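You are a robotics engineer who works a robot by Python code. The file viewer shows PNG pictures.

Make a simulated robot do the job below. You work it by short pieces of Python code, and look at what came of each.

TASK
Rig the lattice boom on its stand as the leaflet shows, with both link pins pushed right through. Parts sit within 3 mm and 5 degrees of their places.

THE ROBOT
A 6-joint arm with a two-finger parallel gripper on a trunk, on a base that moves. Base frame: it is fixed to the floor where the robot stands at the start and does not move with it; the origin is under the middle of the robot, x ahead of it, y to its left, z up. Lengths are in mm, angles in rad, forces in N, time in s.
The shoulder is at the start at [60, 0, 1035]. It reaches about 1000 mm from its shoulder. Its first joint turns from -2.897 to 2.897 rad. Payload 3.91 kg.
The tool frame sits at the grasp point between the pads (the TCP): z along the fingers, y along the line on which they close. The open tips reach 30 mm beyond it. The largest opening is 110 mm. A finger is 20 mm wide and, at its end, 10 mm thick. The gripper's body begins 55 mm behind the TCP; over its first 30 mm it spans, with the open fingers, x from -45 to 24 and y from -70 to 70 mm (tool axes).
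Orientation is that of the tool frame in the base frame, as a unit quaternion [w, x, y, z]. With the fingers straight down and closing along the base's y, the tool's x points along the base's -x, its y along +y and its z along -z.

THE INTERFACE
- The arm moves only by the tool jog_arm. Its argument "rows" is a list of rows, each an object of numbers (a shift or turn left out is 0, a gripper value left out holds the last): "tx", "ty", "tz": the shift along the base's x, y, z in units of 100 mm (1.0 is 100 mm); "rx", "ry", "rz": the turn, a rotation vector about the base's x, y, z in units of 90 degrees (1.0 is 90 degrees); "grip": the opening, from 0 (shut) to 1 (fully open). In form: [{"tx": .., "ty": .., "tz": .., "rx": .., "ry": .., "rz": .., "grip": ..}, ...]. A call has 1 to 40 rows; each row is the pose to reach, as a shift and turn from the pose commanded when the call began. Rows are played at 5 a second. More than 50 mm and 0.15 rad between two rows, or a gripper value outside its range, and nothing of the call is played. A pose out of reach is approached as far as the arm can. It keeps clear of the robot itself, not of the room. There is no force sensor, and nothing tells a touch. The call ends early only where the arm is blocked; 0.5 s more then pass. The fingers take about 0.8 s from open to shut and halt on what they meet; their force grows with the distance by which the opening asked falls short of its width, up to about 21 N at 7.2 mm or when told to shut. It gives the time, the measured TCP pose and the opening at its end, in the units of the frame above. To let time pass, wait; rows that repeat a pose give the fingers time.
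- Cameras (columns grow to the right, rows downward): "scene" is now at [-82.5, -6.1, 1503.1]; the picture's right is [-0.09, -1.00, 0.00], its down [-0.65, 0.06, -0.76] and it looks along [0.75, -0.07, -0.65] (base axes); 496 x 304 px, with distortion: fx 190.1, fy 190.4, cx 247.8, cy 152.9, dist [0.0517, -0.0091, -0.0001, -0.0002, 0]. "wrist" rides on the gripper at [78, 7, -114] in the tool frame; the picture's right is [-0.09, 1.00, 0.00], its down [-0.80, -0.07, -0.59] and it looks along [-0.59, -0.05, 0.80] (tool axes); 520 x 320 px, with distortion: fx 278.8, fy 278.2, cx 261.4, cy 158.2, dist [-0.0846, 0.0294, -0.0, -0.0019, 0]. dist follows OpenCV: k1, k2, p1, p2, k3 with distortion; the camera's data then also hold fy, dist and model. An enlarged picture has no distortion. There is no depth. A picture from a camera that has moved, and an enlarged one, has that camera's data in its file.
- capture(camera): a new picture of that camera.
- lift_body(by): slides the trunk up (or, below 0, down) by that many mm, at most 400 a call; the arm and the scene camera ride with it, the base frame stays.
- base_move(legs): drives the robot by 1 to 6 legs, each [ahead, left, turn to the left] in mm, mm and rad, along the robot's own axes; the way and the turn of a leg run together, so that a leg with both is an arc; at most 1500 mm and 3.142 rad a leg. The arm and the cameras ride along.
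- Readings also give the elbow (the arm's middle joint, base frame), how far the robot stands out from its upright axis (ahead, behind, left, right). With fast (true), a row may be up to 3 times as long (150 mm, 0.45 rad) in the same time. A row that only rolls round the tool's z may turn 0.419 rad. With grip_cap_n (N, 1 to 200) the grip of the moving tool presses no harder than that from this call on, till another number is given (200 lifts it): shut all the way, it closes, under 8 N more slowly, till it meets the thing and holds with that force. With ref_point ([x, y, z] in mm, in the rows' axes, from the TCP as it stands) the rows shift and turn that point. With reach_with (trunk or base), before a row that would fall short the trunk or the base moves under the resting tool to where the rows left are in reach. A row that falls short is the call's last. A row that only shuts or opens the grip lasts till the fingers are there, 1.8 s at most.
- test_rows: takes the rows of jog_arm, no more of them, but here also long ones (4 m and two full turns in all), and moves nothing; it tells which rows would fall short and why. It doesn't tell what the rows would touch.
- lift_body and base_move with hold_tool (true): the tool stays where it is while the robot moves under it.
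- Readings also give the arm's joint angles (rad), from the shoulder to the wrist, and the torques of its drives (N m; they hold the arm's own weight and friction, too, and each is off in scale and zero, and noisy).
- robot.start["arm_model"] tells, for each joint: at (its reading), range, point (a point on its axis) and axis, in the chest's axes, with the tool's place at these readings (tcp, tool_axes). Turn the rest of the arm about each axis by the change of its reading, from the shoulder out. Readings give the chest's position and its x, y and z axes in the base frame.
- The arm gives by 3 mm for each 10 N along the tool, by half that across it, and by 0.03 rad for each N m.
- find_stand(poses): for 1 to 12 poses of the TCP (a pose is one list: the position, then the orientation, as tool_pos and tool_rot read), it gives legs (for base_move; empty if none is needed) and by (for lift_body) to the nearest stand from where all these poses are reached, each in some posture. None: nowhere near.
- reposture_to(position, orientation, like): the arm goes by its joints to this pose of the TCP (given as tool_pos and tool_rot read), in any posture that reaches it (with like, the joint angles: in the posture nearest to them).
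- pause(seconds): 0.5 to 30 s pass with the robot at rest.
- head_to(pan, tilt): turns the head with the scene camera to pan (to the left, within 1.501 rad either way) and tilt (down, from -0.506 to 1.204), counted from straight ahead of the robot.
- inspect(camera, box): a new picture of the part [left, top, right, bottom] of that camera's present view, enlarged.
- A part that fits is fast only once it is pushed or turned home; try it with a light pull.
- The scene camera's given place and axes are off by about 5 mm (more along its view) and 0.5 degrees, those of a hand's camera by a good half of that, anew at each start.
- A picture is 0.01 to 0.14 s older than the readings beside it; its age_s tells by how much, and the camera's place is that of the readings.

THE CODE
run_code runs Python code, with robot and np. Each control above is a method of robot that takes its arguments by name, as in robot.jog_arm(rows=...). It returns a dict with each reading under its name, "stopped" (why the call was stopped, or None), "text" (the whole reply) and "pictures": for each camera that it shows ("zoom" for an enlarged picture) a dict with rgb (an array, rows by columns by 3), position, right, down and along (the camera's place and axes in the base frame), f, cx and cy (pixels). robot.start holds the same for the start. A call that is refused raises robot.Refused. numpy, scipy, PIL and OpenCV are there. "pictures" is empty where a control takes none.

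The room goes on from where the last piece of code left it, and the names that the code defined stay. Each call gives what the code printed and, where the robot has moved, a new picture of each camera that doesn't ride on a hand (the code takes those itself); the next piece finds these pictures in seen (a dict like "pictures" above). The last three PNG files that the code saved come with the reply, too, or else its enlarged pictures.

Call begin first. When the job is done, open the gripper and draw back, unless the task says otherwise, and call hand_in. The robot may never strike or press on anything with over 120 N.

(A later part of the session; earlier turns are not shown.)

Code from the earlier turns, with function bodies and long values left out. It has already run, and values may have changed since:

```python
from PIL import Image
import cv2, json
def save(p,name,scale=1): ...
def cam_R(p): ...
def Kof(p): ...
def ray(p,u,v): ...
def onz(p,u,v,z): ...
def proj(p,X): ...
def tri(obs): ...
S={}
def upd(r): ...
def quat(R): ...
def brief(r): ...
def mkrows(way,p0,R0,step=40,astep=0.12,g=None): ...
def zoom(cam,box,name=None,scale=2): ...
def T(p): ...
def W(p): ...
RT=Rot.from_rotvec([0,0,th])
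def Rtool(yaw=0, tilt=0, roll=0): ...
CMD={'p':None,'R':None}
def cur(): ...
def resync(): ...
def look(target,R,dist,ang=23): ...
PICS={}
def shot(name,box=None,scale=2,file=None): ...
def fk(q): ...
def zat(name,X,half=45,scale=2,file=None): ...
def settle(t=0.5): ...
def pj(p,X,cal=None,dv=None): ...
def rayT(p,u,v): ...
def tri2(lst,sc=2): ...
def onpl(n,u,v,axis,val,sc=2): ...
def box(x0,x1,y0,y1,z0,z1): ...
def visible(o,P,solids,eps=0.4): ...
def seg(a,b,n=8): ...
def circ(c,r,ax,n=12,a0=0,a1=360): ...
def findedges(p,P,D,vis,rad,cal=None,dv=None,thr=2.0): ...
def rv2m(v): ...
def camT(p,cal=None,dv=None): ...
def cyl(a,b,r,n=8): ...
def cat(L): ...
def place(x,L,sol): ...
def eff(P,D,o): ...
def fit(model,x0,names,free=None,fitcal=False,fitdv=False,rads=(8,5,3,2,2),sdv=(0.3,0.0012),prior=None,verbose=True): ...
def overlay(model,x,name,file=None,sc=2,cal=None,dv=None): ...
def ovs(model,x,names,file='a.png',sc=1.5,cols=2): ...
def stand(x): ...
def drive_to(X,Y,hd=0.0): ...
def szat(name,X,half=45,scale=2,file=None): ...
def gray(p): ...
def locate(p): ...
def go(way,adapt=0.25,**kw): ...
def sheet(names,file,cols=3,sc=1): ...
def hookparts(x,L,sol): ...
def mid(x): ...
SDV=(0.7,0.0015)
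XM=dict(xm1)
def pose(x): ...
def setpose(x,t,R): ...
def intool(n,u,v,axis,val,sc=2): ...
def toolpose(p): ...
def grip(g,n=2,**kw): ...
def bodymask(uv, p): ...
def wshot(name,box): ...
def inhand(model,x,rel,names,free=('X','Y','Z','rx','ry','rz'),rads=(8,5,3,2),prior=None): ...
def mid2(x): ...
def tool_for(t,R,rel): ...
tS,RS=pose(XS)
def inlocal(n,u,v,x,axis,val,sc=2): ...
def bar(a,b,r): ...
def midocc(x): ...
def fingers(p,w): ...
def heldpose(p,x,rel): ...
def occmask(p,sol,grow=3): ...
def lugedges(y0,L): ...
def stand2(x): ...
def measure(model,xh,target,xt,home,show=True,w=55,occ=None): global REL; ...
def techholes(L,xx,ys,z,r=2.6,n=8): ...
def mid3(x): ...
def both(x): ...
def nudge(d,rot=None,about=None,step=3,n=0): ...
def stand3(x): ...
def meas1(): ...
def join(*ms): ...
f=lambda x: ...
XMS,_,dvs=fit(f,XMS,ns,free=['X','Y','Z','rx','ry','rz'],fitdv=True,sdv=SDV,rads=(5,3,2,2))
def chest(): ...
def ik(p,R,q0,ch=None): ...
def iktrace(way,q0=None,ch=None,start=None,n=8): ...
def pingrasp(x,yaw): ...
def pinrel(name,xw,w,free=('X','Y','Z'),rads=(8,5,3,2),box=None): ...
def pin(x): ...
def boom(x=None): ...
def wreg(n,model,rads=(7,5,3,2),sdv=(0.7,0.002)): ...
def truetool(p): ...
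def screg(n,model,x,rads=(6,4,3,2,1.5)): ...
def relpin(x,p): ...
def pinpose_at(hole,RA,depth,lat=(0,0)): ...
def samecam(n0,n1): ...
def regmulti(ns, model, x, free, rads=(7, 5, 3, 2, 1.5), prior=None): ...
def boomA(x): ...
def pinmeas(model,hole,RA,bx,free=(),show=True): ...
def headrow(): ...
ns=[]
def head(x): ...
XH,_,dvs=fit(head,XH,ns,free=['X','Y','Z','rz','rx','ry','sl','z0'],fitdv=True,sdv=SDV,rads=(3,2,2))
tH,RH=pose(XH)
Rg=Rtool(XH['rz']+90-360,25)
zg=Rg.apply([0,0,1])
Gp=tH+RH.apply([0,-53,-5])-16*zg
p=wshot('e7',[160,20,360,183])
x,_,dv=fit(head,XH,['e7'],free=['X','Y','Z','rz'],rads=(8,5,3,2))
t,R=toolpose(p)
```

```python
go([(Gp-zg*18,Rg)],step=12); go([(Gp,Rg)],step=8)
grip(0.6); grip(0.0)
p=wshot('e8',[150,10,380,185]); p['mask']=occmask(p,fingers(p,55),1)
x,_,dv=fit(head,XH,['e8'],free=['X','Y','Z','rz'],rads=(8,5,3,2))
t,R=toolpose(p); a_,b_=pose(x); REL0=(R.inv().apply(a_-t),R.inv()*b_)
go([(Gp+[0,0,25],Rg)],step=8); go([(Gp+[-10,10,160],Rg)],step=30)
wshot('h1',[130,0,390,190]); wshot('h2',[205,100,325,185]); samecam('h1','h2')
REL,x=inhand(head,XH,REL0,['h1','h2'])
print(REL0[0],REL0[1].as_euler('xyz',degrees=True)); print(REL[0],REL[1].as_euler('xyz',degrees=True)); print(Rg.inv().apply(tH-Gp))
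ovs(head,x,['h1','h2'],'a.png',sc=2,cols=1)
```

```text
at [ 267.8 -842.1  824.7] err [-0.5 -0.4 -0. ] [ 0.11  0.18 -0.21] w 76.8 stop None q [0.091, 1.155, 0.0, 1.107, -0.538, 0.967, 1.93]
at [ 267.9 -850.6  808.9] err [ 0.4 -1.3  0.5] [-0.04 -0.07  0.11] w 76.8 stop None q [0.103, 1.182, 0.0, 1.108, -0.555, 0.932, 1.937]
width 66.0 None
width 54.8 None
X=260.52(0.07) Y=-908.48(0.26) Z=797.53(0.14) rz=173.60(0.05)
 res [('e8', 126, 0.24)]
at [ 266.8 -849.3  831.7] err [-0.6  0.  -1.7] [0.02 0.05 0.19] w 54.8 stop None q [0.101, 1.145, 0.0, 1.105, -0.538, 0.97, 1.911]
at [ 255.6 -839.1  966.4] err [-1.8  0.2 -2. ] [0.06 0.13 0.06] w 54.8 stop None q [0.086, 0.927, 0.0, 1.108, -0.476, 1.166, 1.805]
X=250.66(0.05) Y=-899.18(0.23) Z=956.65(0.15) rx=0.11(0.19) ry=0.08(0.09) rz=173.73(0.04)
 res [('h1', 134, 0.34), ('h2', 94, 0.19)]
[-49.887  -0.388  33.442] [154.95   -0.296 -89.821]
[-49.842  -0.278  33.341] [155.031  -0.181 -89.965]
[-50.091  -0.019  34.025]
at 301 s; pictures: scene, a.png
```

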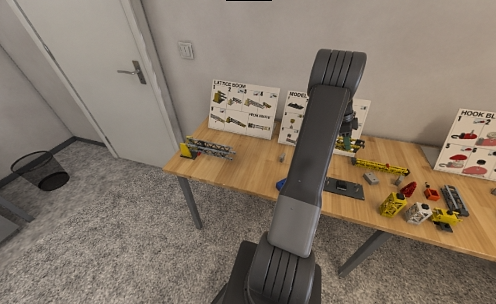

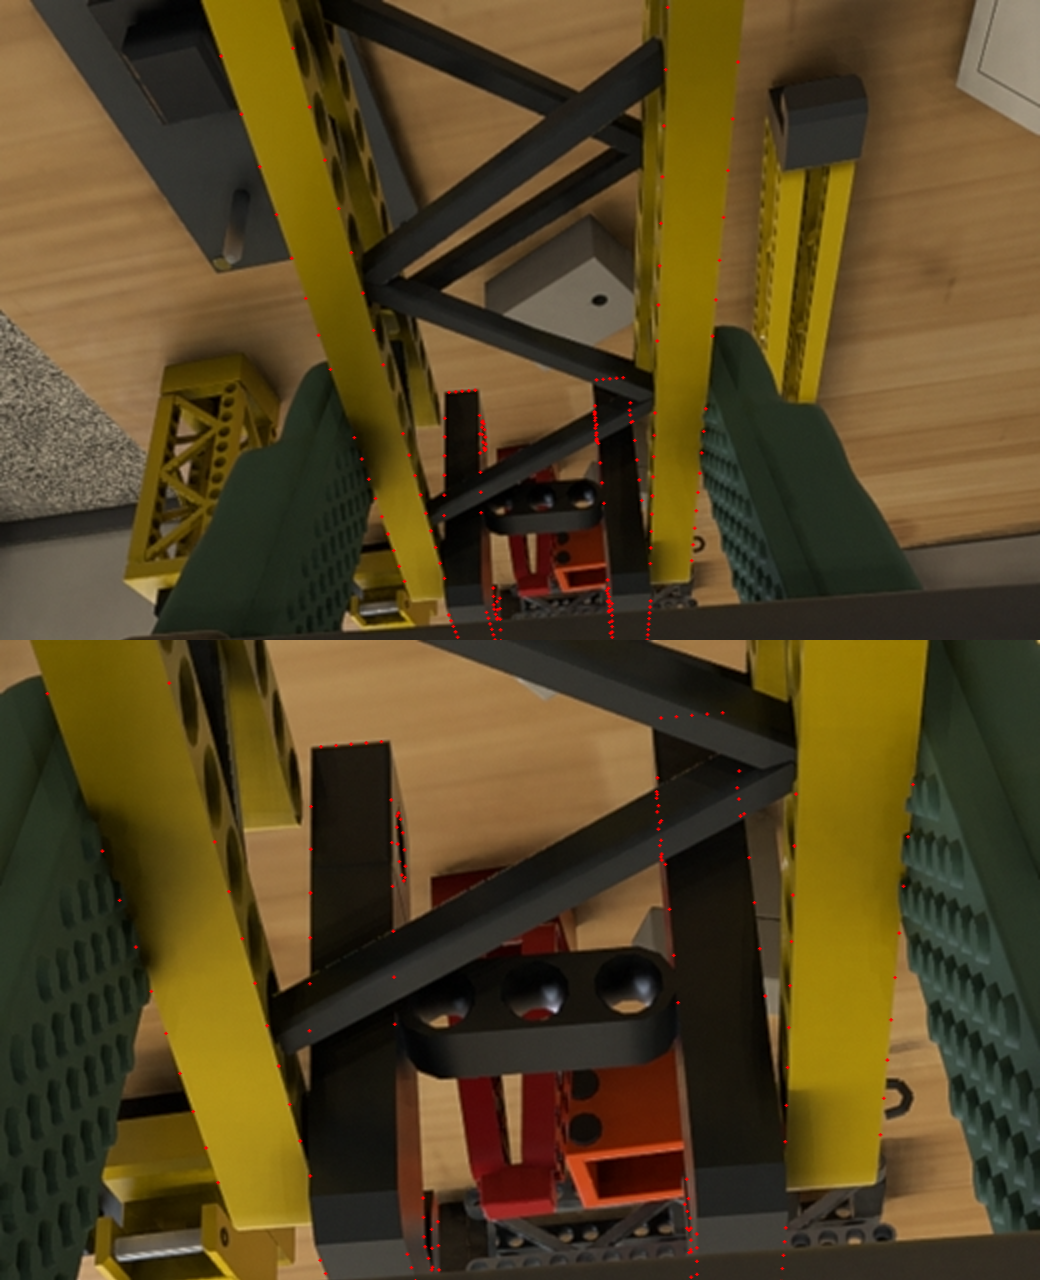

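```python
tB=pose(XMS)[0]+pose(XMS)[1].apply([0,-176,0]); RB=pose(XMS)[1]
tg=tool_for(tB+[-75,-25,70],RS,REL)
way=[([200,-750,1030],Rtool(-60,20)),([170,-620,1030],Rtool(10,15)),([130,-480,1020],Rtool(70,22)),tg]
iktrace(way)
go(way,step=40,astep=0.12)
def headocc(x):
    sol=head(x)[2]; ex=[]; ys=[-32,-56,-82,-108]
    for i in range(3):
        s=1 if i%2==0 else -1; z=lambda y:(y+12)*0.154
        ex+=[bar([s*21,ys[i],z(ys[i])],[-s*21,ys[i+1],z(ys[i+1])],3.6),bar([-s*21,ys[i],-32],[s*21,ys[i+1],-32],3.6)]
    ex.append(box(-12,12,-23,-14,-14,-5))
    for s in (-1,1): ex.append(box(s*22,s*26,-130,-26,-30,-10))
    return sol+place(x,[seg([0,0,0],[1,0,0])],ex)[2]
def mid4(x):
    P,D,sol=mid2(x); L=[]; lugedges(-176,L); P2,D2,_=place(x,L,[]); return np.r_[P,P2],np.r_[D,D2],sol
ns=[]
for i,off in enumerate([(-75,-25,70),(-85,-10,50),(75,-25,70),(85,-10,55)]):
    way=[tool_for(tB+off,RS,REL)]
    if i==2: way=[tool_for(tB+[-75,-25,75],RS,REL)]+way
    go(way,quiet=True,step=30); n='k%d'%(i+2)
    p=robot.capture(camera='wrist')['pictures']['wrist']; u,v=pj(p,tB+[0,20,-20])[0]; v=max(v,56)
    p=wshot(n,[float(u-90),float(v-55),float(u+90),float(v+55)]); p['mask']=occmask(p,headocc(heldpose(p,XH,REL))+fingers(p,55)); ns.append(n)
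x,_,dvs=fit(mid4,XMS,ns,free=['X','Y','Z','rz','rx'],fitdv=True,sdv=SDV,rads=(9,6,4,3,2),prior=dict(X=.5,Y=.5,Z=.5,rx=1,rz=1))
for n,dv in zip(ns,dvs): PICS[n]['dv']=dv
print(tB,pose(x)[0]+pose(x)[1].apply([0,-176,0]))
ovs(mid4,x,ns)
```

```text
[ 200. -750. 1030.] [-0.03  0.62  1.43 -0.38  0.96  1.28] err 0.000 maxstep 0.08 min|j6| 0.96 
[ 170. -620. 1030.] [-0.17  0.51  1.52 -0.    0.85  0.  ] err 0.000 maxstep 0.17 min|j6| 0.82 
[ 130. -480. 1020.] [-0.33  0.52  1.49  0.37  0.91 -1.09] err 0.000 maxstep 0.14 min|j6| 0.83 
[  78. -399.  923.] [-0.47  0.68  1.57  0.57  0.77 -1.49] err 0.000 maxstep 0.05 min|j6| 0.77 
would fall short: row 29, 30 (row 29: joint 6 at its end (1 is at the shoulder); short by 15.0 mm and 2.391 rad; another posture of the arm reaches the last pose; with reach_with the robot looks for a place from which the rows are in reach)
Traceback (most recent call last):
  File "code69", line 6, in <module>
    go(way,step=40,astep=0.12)
    ~~^^^^^^^^^^^^^^^^^^^^^^^^
  File "code27", line 5, in go
    r=_go(way,**kw)
  File "code11", line 19, in go
    if 'every row is in reach' not in t: print(t); raise RuntimeError('reach')
                                                   ^^^^^^^^^^^^^^^^^^^^^^^^^^^
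RuntimeError: reach
at 301 s; pictures: scene
```

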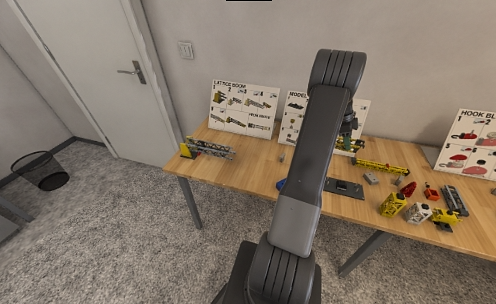

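```python
go(way[:2],step=40,astep=0.12); go(way[2:],step=35,astep=0.12)
def headocc(x):
    sol=head(x)[2]; ex=[]; ys=[-32,-56,-82,-108]
    for i in range(3):
        s=1 if i%2==0 else -1; z=lambda y:(y+12)*0.154
        ex+=[bar([s*21,ys[i],z(ys[i])],[-s*21,ys[i+1],z(ys[i+1])],3.6),bar([-s*21,ys[i],-32],[s*21,ys[i+1],-32],3.6)]
    ex.append(box(-12,12,-23,-14,-14,-5))
    for s in (-1,1): ex.append(box(s*22,s*26,-130,-26,-30,-10))
    return sol+place(x,[seg([0,0,0],[1,0,0])],ex)[2]
def mid4(x):
    P,D,sol=mid2(x); L=[]; lugedges(-176,L); P2,D2,_=place(x,L,[]); return np.r_[P,P2],np.r_[D,D2],sol
ns=[]
for i,off in enumerate([(-75,-25,70),(-85,-10,50),(75,-25,70),(85,-10,55)]):
    way=[tool_for(tB+off,RS,REL)]
    if i==2: way=[tool_for(tB+[-75,-25,75],RS,REL)]+way
    go(way,quiet=True,step=30); n='k%d'%(i+2)
    p=robot.capture(camera='wrist')['pictures']['wrist']; u,v=pj(p,tB+[0,20,-20])[0]; v=max(v,56)
    p=wshot(n,[float(u-90),float(v-55),float(u+90),float(v+55)]); p['mask']=occmask(p,headocc(heldpose(p,XH,REL))+fingers(p,55)); ns.append(n)
x,_,dvs=fit(mid4,XMS,ns,free=['X','Y','Z','rz','rx'],fitdv=True,sdv=SDV,rads=(9,6,4,3,2),prior=dict(X=.5,Y=.5,Z=.5,rx=1,rz=1))
for n,dv in zip(ns,dvs): PICS[n]['dv']=dv
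print(tB,pose(x)[0]+pose(x)[1].apply([0,-176,0]))
ovs(mid4,x,ns)
```

```text
at [ 170.9 -619.5 1030.7] err [0.9 0.5 0.7] [ 0.23 -0.2  -0.09] w 54.8 stop None q [-0.168, 0.517, 0.0, 1.513, 0.005, 0.845, -0.003]
at [  80.8 -397.5  921.2] err [ 2.9  1.9 -1.3] [-0.23  0.29  0.31] w 54.8 stop None q [-0.468, 0.686, 0.0, 1.562, 0.567, 0.771, -1.491]
X=154.15(0.45) Y=-139.58(0.41) Z=845.28(0.51) rz=-0.03(0.08) rx=0.44(0.11)
 res [('k2', 62, 0.34), ('k3', 94, 0.26), ('k4', 70, 0.22), ('k5', 118, 0.21)]
 dv [0.48 0.38 0.99 1.1 ]
[ 153.101 -315.117  843.35 ] [ 154.057 -315.571  843.929]
at 315 s; pictures: scene, a.png
```

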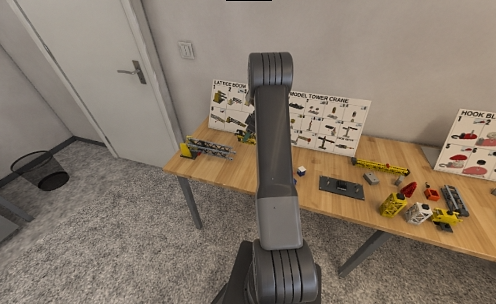

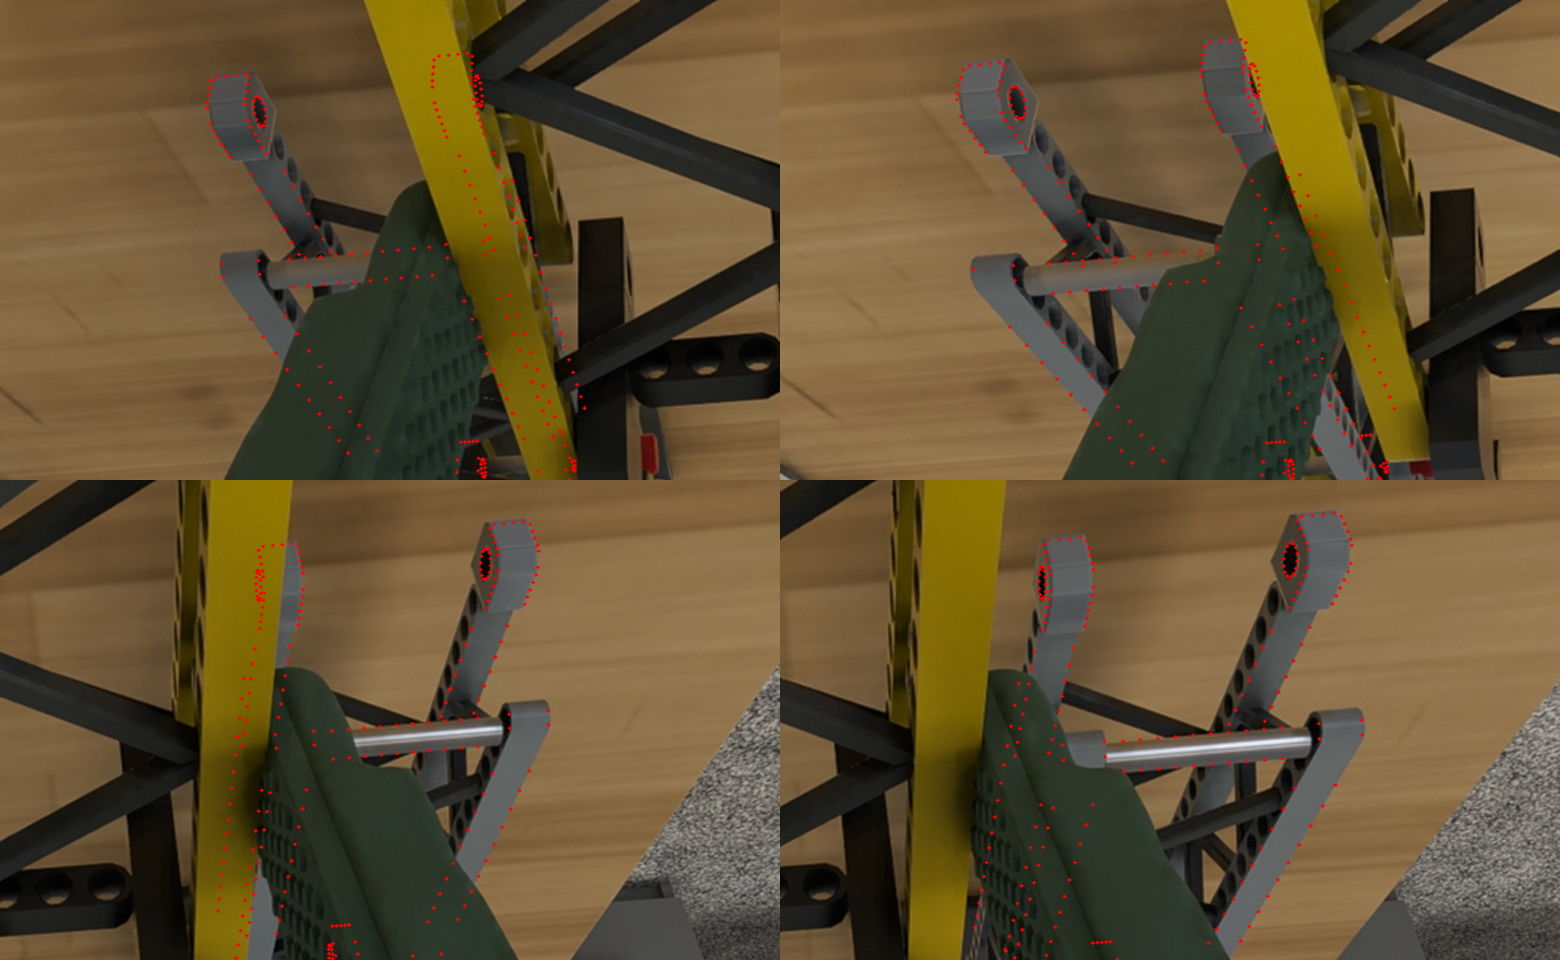

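```python
XMS['X']+=0.6; XMS['rz']=0.02
tB=pose(XMS)[0]+pose(XMS)[1].apply([0,-176,0]); RB=pose(XMS)[1]
go([tool_for(tB+[85,-15,75],RB,REL),tool_for(tB+[0,-10,75],RB,REL),tool_for(tB+[0,-1,24],RB,REL)],step=20)
def mid5(x):
    P,D,sol=mid4(x); L=[]
    techholes(L,-28,np.arange(-11.0,-182,-8)-0.4,0,2.75); techholes(L,-28,np.arange(-27.05,-182,-8),-32,2.75)
    P2,D2,_=place(x,L,[]); return np.r_[P,P2],np.r_[D,D2],sol
def head3(x):
    P,D,sol=head(x); L=[]
    techholes(L,-28,np.arange(-27.05,-110,-8),-32,2.75)
    P2,D2,_=place(x,L,[]); return np.r_[P,P2],np.r_[D,D2],sol
def meas2(show=False):
    xa,xb,d=measure(head,XH,mid4,XMS,tB-pose(XMS)[0],show=False,occ=headocc)
    szat('sc',tB+[0,10,-5],40,scale=0); screg('sc',lambda x:join(mid5(XMS)),{})
    x0=dict(xa); x0['X']=tB[0]+d[0]
    xs_,_,_=fit(head3,x0,['sc'],free=['Y','Z','rx'],rads=(4,3,2,1.5),verbose=False)
    e=pose(xs_)[0]-tB; print('OFFSET',e.round(2),'pitch',round(xs_['rx'],2),'tq',S['r']['joint torques'])
    a=overlay(mid4,xb,'h2',sc=2)
    if show: b=overlay(lambda x:join(mid5(XMS),head3(xs_)),None,'sc',sc=1040/496)
    else: b=cv2.resize(PICS['sc']['rgb'][40:260,90:440],None,fx=1040/350,fy=1040/350,interpolation=cv2.INTER_CUBIC)
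    Image.fromarray(np.vstack([a,b[:,:1040]])).save('a.png'); return e
e=meas2(True)
```

```text
at [ 150.6 -375.1  876.2] err [-2.7  0.3  0. ] [ 0.02 -0.15  0.12] w 54.8 stop None q [-0.443, 0.878, 0.0, 1.342, 0.567, 0.794, -1.503]
slip [ 0.01 -0.    0.1 ] [0.04 0.02 0.02]
X=153.44(0.05) Y=-138.27(0.39) Z=844.47(0.30)
 res [('h1', 32, 0.45), ('h2', 38, 0.51)]
wrist: offset [-1.06 -1.94 24.77] rot [ 0.34 -0.15  0.15]  by readings [-1.15 -1.08 24.81]
OFFSET [-1.06 -1.   23.51] pitch 0.46 tq [-1.05, -22.68, -0.24, -6.21, -0.31, 0.01, -0.04]
at 318 s; pictures: scene, a.png
```

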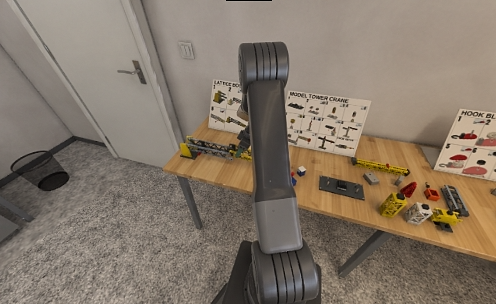

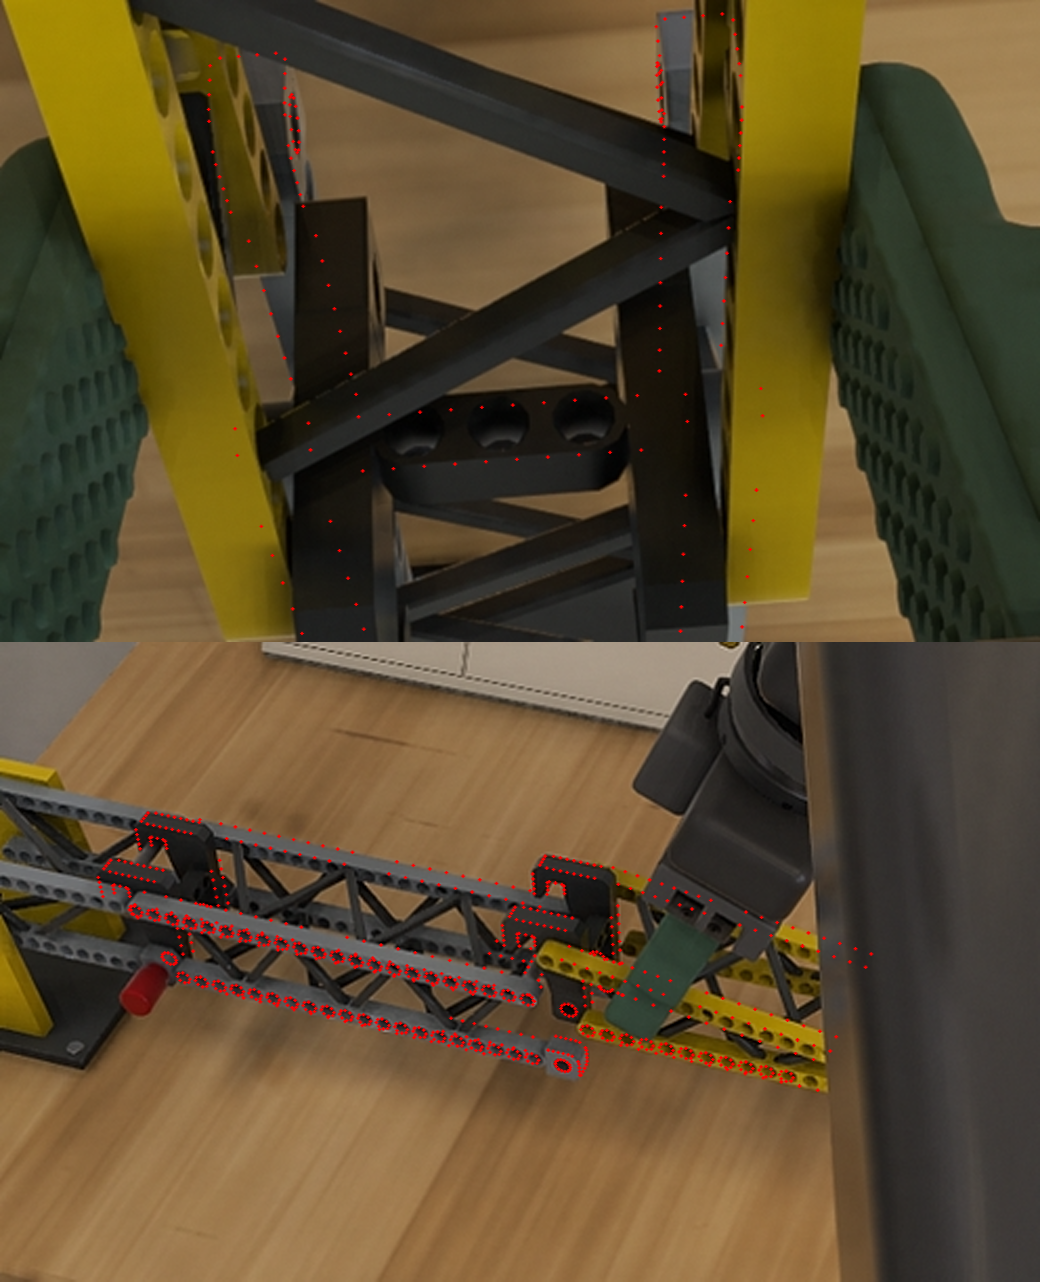

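```python
nudge([0.8,0.6,-6.5]); e=meas2()
if abs(e[0])>0.4:
    nudge([-e[0]*0.7,0,-0.8]); e=meas2()
```

```text
slip [0.01 0.   0.07] [0.   0.01 0.02]
X=153.64(0.06) Y=-137.14(0.39) Z=844.56(0.31)
 res [('h1', 26, 0.44), ('h2', 34, 0.2)]
wrist: offset [ 0.29 -2.03 18.92] rot [ 0.34 -0.33  0.15]  by readings [ 0.4  -0.05 19.05]
OFFSET [ 0.29 -1.6  18.08] pitch 0.56 tq [-1.12, -22.11, -0.86, -5.92, -0.3, 0.18, -0.02]
at 319 s; pictures: scene, a.png
```

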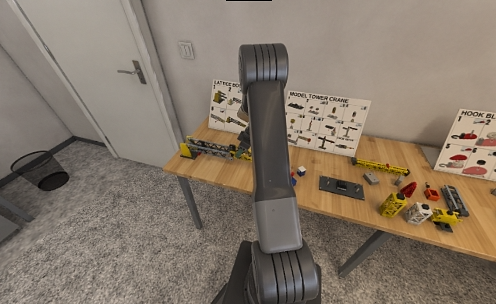

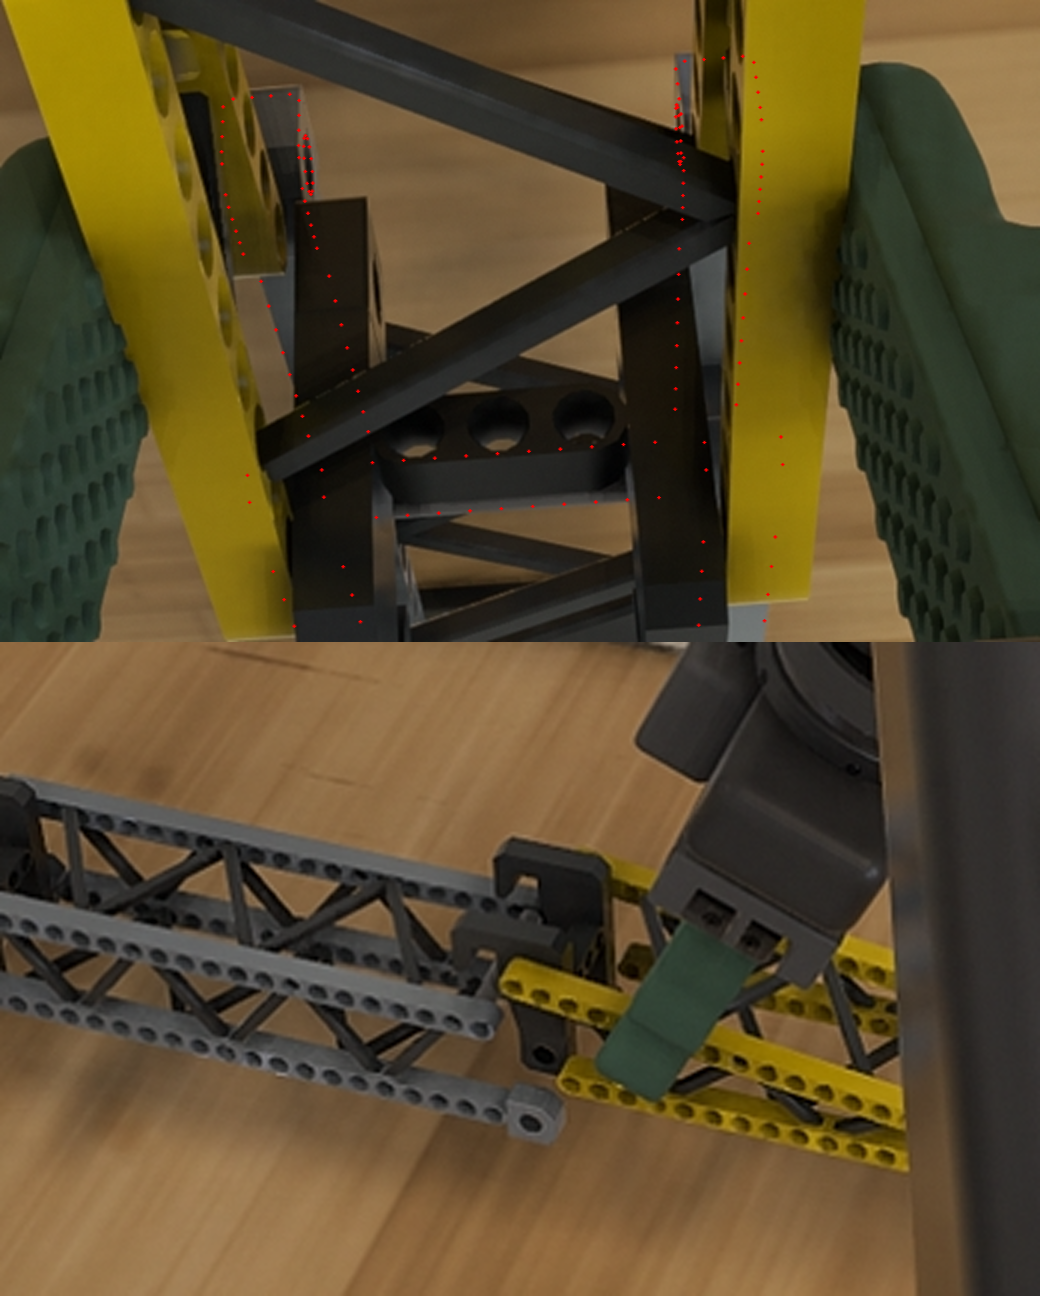

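```python
nudge([-0.15,1.0,-2.5]); e=meas2()
if abs(e[0])>0.55:
    nudge([-e[0]*0.6,0,0]); e=meas2()
if abs(e[0])<0.55:
    nudge([-e[0]*0.4,0,-3.5],step=1.5); e=meas2()
```

```text
slip [-0.01  0.    0.13] [0.03 0.05 0.01]
X=153.60(0.07) Y=-139.44(0.42) Z=844.13(0.34)
 res [('h1', 19, 0.27), ('h2', 27, 0.17)]
wrist: offset [-0.07 -0.1  15.5 ] rot [ 0.46 -0.39  0.16]  by readings [ 0.   -0.43 15.2 ]
OFFSET [-0.07 -0.07 14.86] pitch 0.57 tq [-1.07, -22.79, -0.42, -5.97, -0.37, 0.07, -0.1]
slip [0.   0.   0.07] [0.01 0.02 0.02]
X=152.03(0.09) Y=-139.55(0.47) Z=843.47(0.26)
 res [('h1', 12, 0.3), ('h2', 20, 0.23)]
wrist: offset [-0.49 -0.05 10.32] rot [ 0.36 -0.43  0.21]  by readings [-1.99 -0.47  9.36]
OFFSET [-0.49 -0.62 10.29] pitch 0.56 tq [-1.24, -22.66, -0.57, -5.11, -0.33, 0.13, -0.13]
at 321 s; pictures: scene, a.png
```

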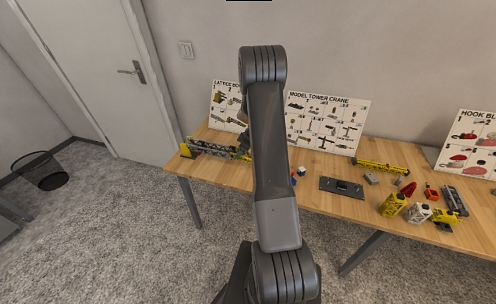

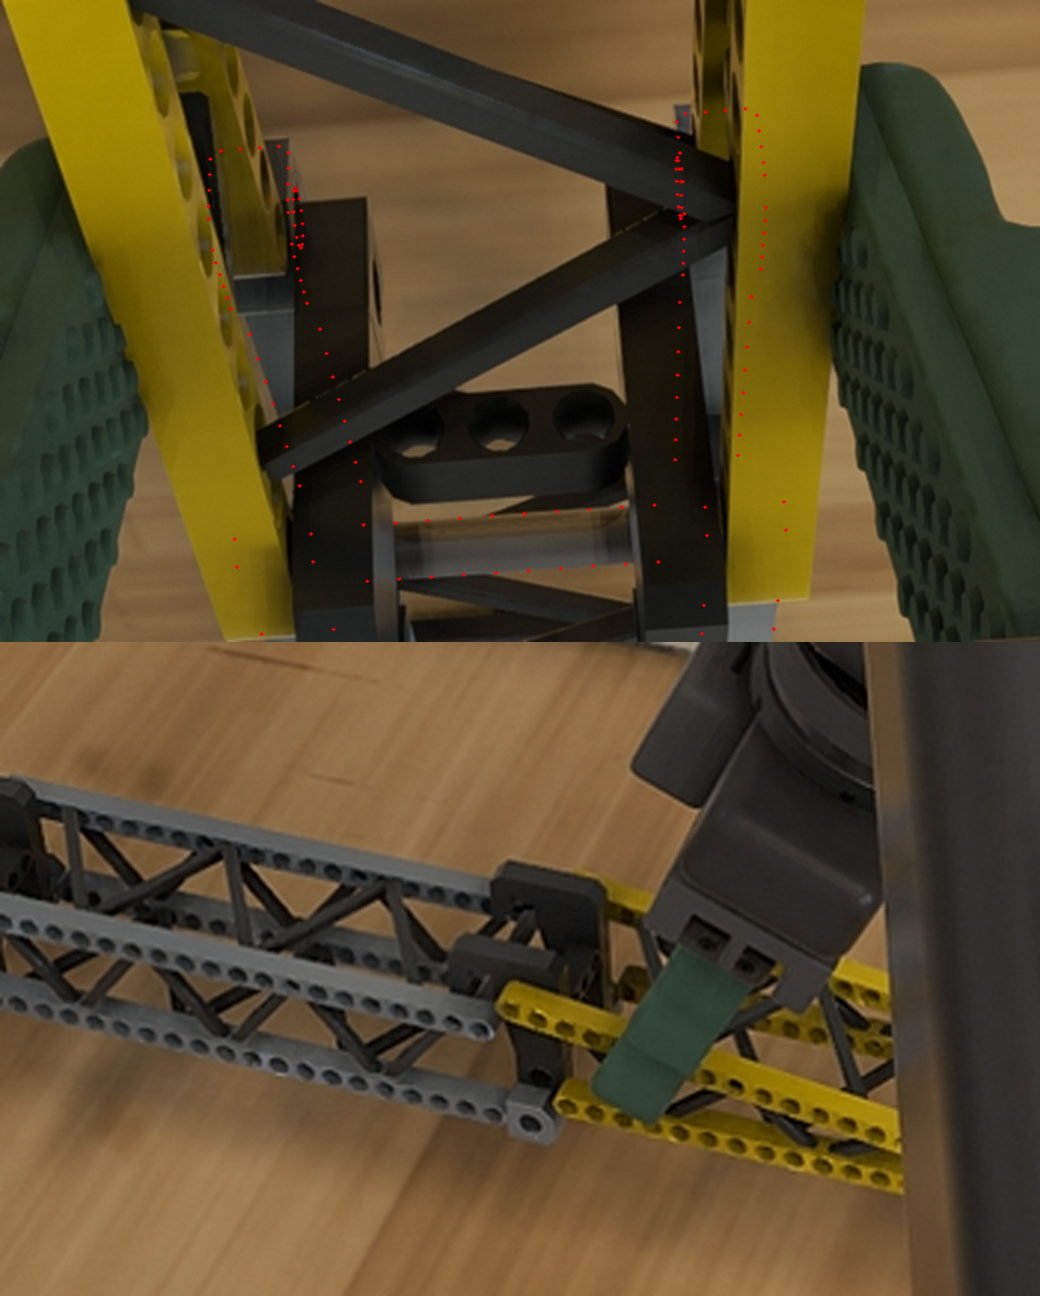

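```python
nudge([0.3,0.2,-4],rot=[-0.2,0.15,0],about=tB+[0,0,10],step=1.5); e=meas2()
nudge([-0.3*e[0],0,-3.5],step=1.5); e=meas2()
```

```text
slip [0.03 0.   0.08] [0.03 0.02 0.01]
X=153.70(0.14) Y=-139.09(0.73) Z=843.26(0.36)
 res [('h1', 12, 0.44), ('h2', 16, 0.32)]
wrist: offset [-0.54  0.22  6.4 ] rot [ 0.3  -0.32  0.08]  by readings [-0.38  0.24  5.23]
OFFSET [-0.54 -0.39  6.23] pitch 0.39 tq [-1.03, -23.18, -1.25, -5.8, -0.26, 0.13, -0.17]
slip [-0.   -0.02  0.11] [0.03 0.04 0.03]
X=152.32(0.27) Y=-139.81(1.22) Z=843.76(0.59)
 res [('h1', 11, 0.28), ('h2', 13, 0.34)]
wrist: offset [ 0.51 -0.29  4.95] rot [ 0.28 -0.13  0.18]  by readings [-0.7  -0.98  4.28]
OFFSET [ 0.51 -0.6   4.47] pitch 0.43 tq [-1.68, -22.92, -0.72, -5.93, -0.09, -0.02, -0.08]
at 324 s; pictures: scene, a.png
```

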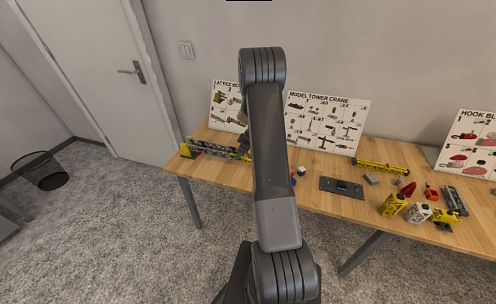

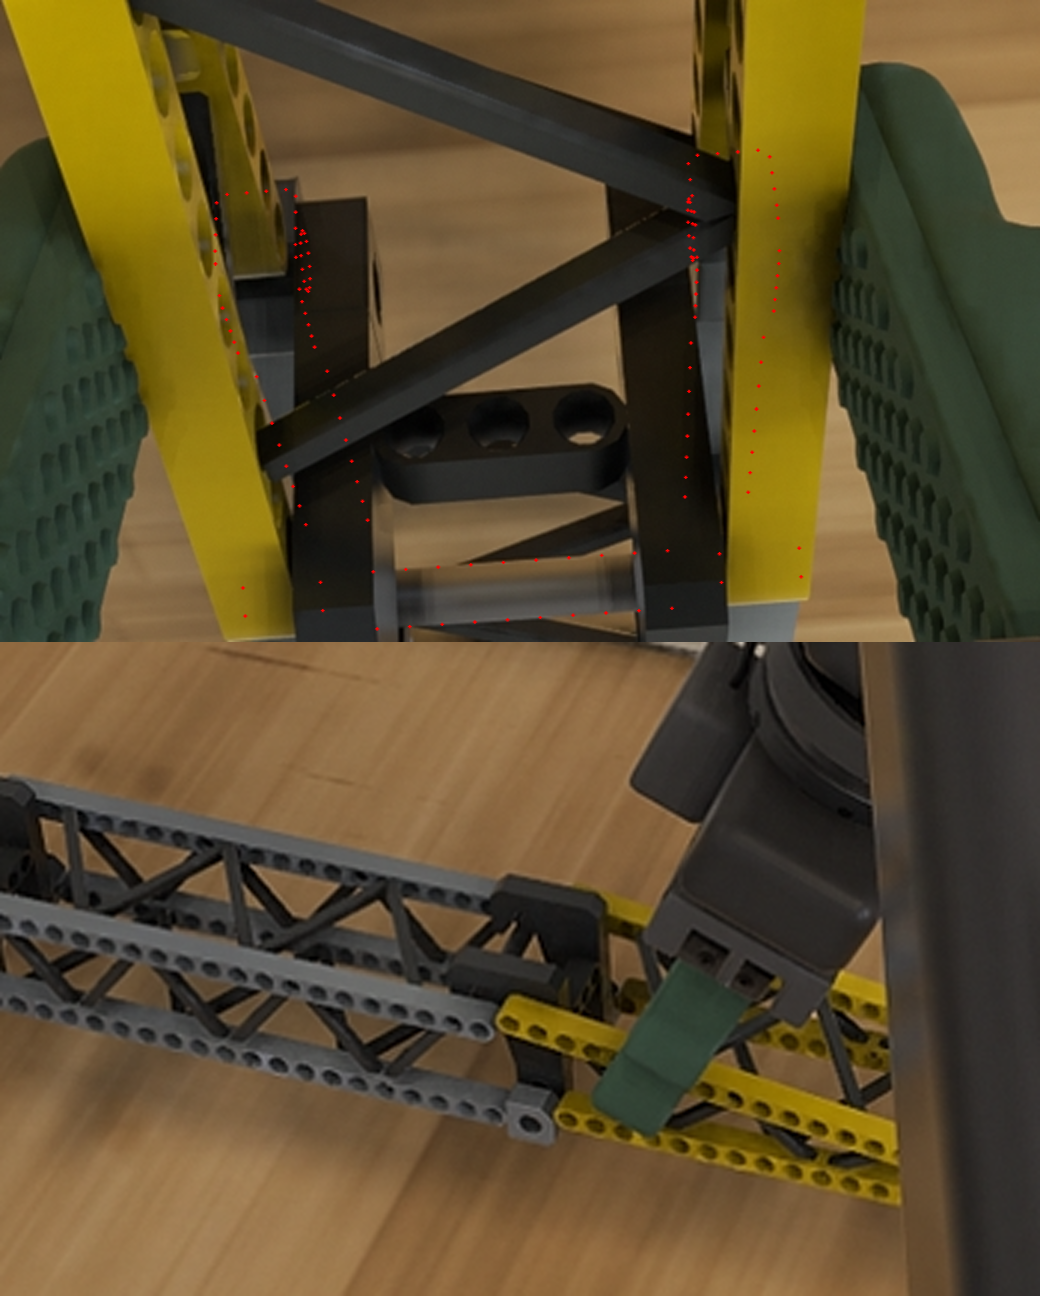

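```python
nudge([-0.1,0.4,-2.8],step=1.4); e=meas2()
```

```text
slip [ 0.01 -0.01  0.08] [0.02 0.02 0.01]
X=153.54(3.33) Y=-139.52(1.26) Z=843.92(0.61)
 res [('h1', 12, 0.23), ('h2', 6, 0.37)]
wrist: offset [-0.21  1.11  1.67] rot [ 0.37 -0.33  0.15]  by readings [-0.2   0.71  1.16]
OFFSET [-0.21 -0.62  2.31] pitch 0.45 tq [-2.22, -22.77, -0.81, -5.87, -0.05, 0.04, -0.03]
at 326 s; pictures: scene, a.png
```

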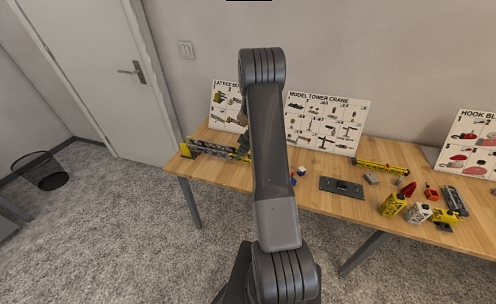

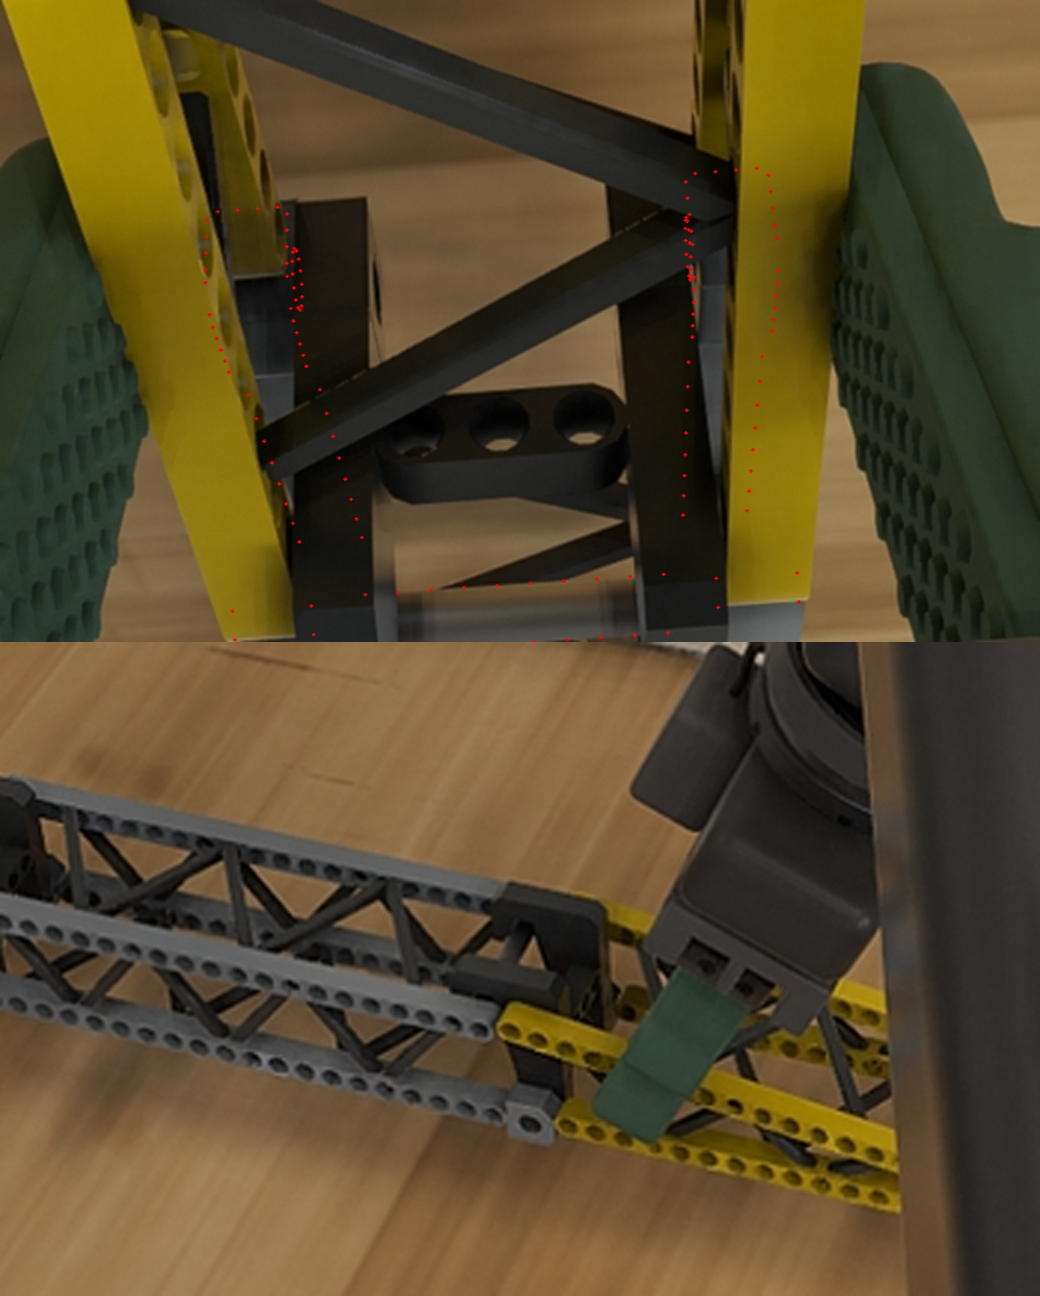

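```python
nudge([0,-0.5,-2.0],step=1); e=meas2()
```

```text
slip [ 0.02 -0.01  0.05] [ 0.   -0.    0.04]
X=154.38(0.17) Y=-138.86(1.29) Z=844.97(0.62)
 res [('h1', 4, 0.4), ('h2', 7, 0.12)]
wrist: offset [ 0.39  0.93 -0.32] rot [ 0.44 -0.18  0.36]  by readings [1.24 1.19 0.22]
OFFSET [ 0.39 -0.54 -0.02] pitch 1.02 tq [-0.77, -23.59, -0.68, -6.26, -0.27, -0.31, -0.03]
at 327 s; pictures: scene, a.png
```

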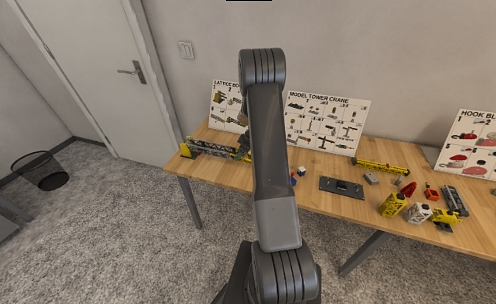

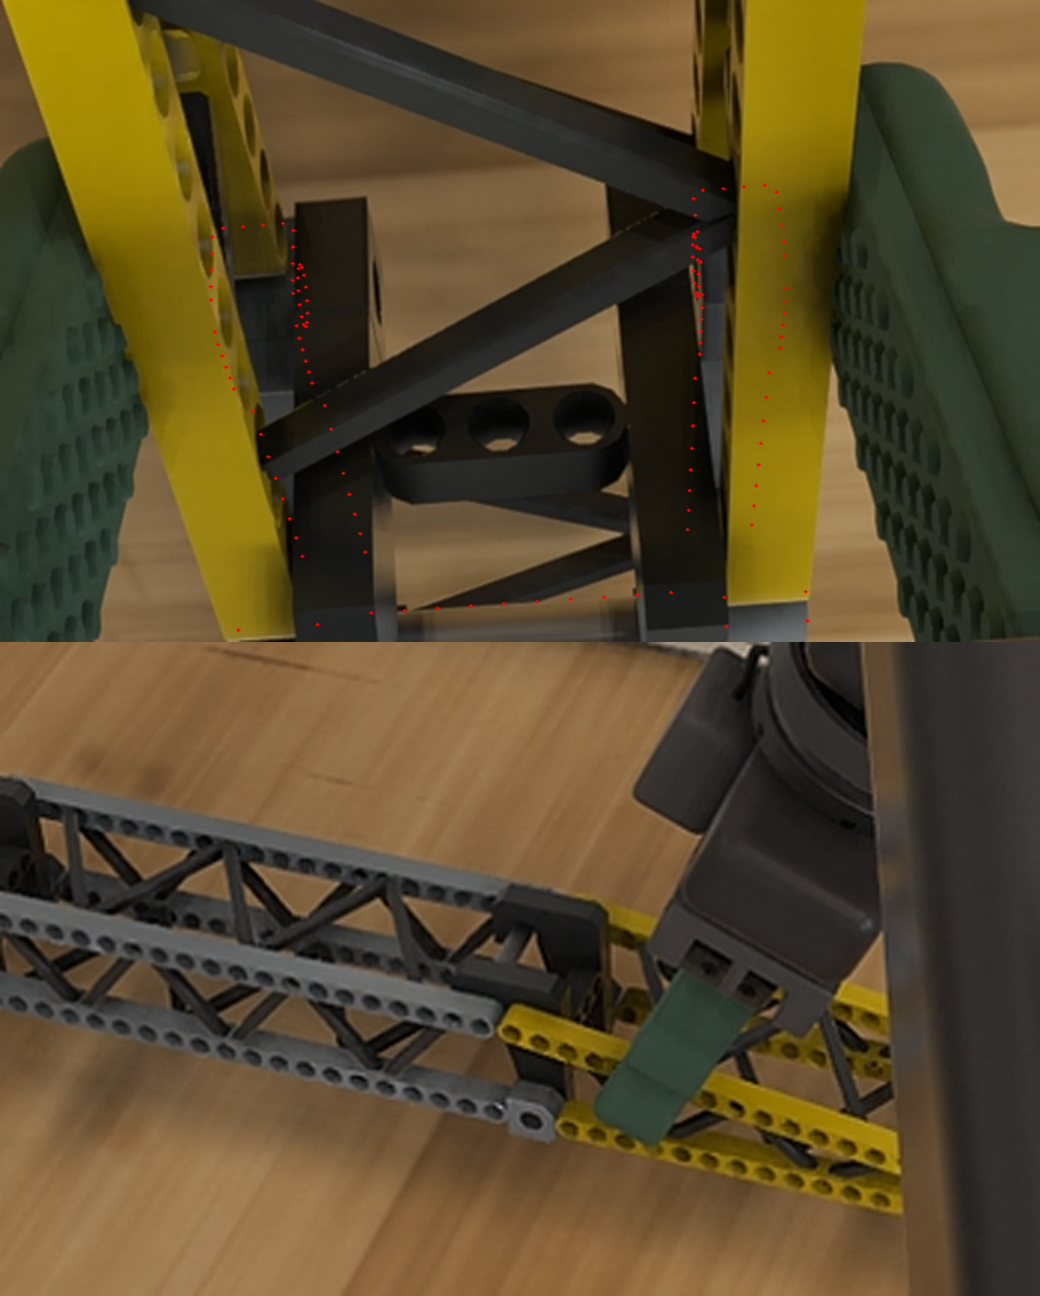

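```python
nudge([-0.4,0,-0.4],step=1)
grip(0.55); grip(0.75)
p=T(CMD['p']);R=RT.inv()*CMD['R']
go([(p-R.apply([0,0,45]),R),(p+[0,-30,120],R)],step=15); grip(1.0)
ns=[]
for i,(c,y,t,dd) in enumerate([([0,-10,-15],50,20,340),([0,-10,-15],0,22,340),([0,-10,-15],0,0,350),([0,-10,-15],0,-20,350)]):
    go(look(tB+c,Rtool(y,t),dd),quiet=True); n='n%d'%i; p=zat(n,tB+c,140,scale=0); p['mask']=occmask(p,fingers(p,110)); ns.append(n)
XHS=setpose(XH,tB,RB)
K6=['X','Y','Z','rx','ry','rz']
def two(x):
    a=dict(XMS);b=dict(XH); a.update({k:x['m'+k] for k in K6}); b.update({k:x['h'+k] for k in K6}); return join(mid4(a),head(b))
x={**{'m'+k:XMS[k] for k in K6},**{'h'+k:XHS[k] for k in K6}}
x,_,dvs=fit(two,x,ns,fitdv=True,sdv=SDV,rads=(6,4,3,2,2))
for n,dv in zip(ns,dvs): PICS[n]['dv']=dv
XMS.update({k:x['m'+k] for k in K6}); XHS.update({k:x['h'+k] for k in K6})
tm,Rm=pose(XMS); th_,Rh=pose(XHS)
for s in (-20,20): print('hole offset',th_+Rh.apply([s,-16,-32])-tm-Rm.apply([s,-192,-32]))
ovs(two,x,ns,'a.png')
```

```text
width 60.8 None
width 83.1 None
at [ 154.7 -402.4  970.6] err [ 1.1  1.4 -0.5] [ 0.18 -0.13  0.16] w 83.1 stop None q [-0.396, 0.716, 0.0, 1.326, 0.497, 0.969, -1.429]
width 110.0 None
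mX=153.07(0.42) mY=-138.97(0.39) mZ=844.14(0.46) mrx=0.49(0.10) mry=-0.15(0.12) mrz=0.11(0.06) hX=153.58(0.40) hY=-315.02(0.39) hZ=842.77(0.45) hrx=0.67(0.16) hry=0.17(0.15) hrz=0.11(0.09)
 res [('n0', 478, 0.23), ('n1', 332, 0.25), ('n2', 368, 0.23), ('n3', 401, 0.32)]
 dv [1.13 0.28 0.78 0.43]
hole offset [-0.018  0.038  0.21 ]
hole offset [-0.018  0.037 -0.014]
at 344 s; pictures: scene, a.png
```

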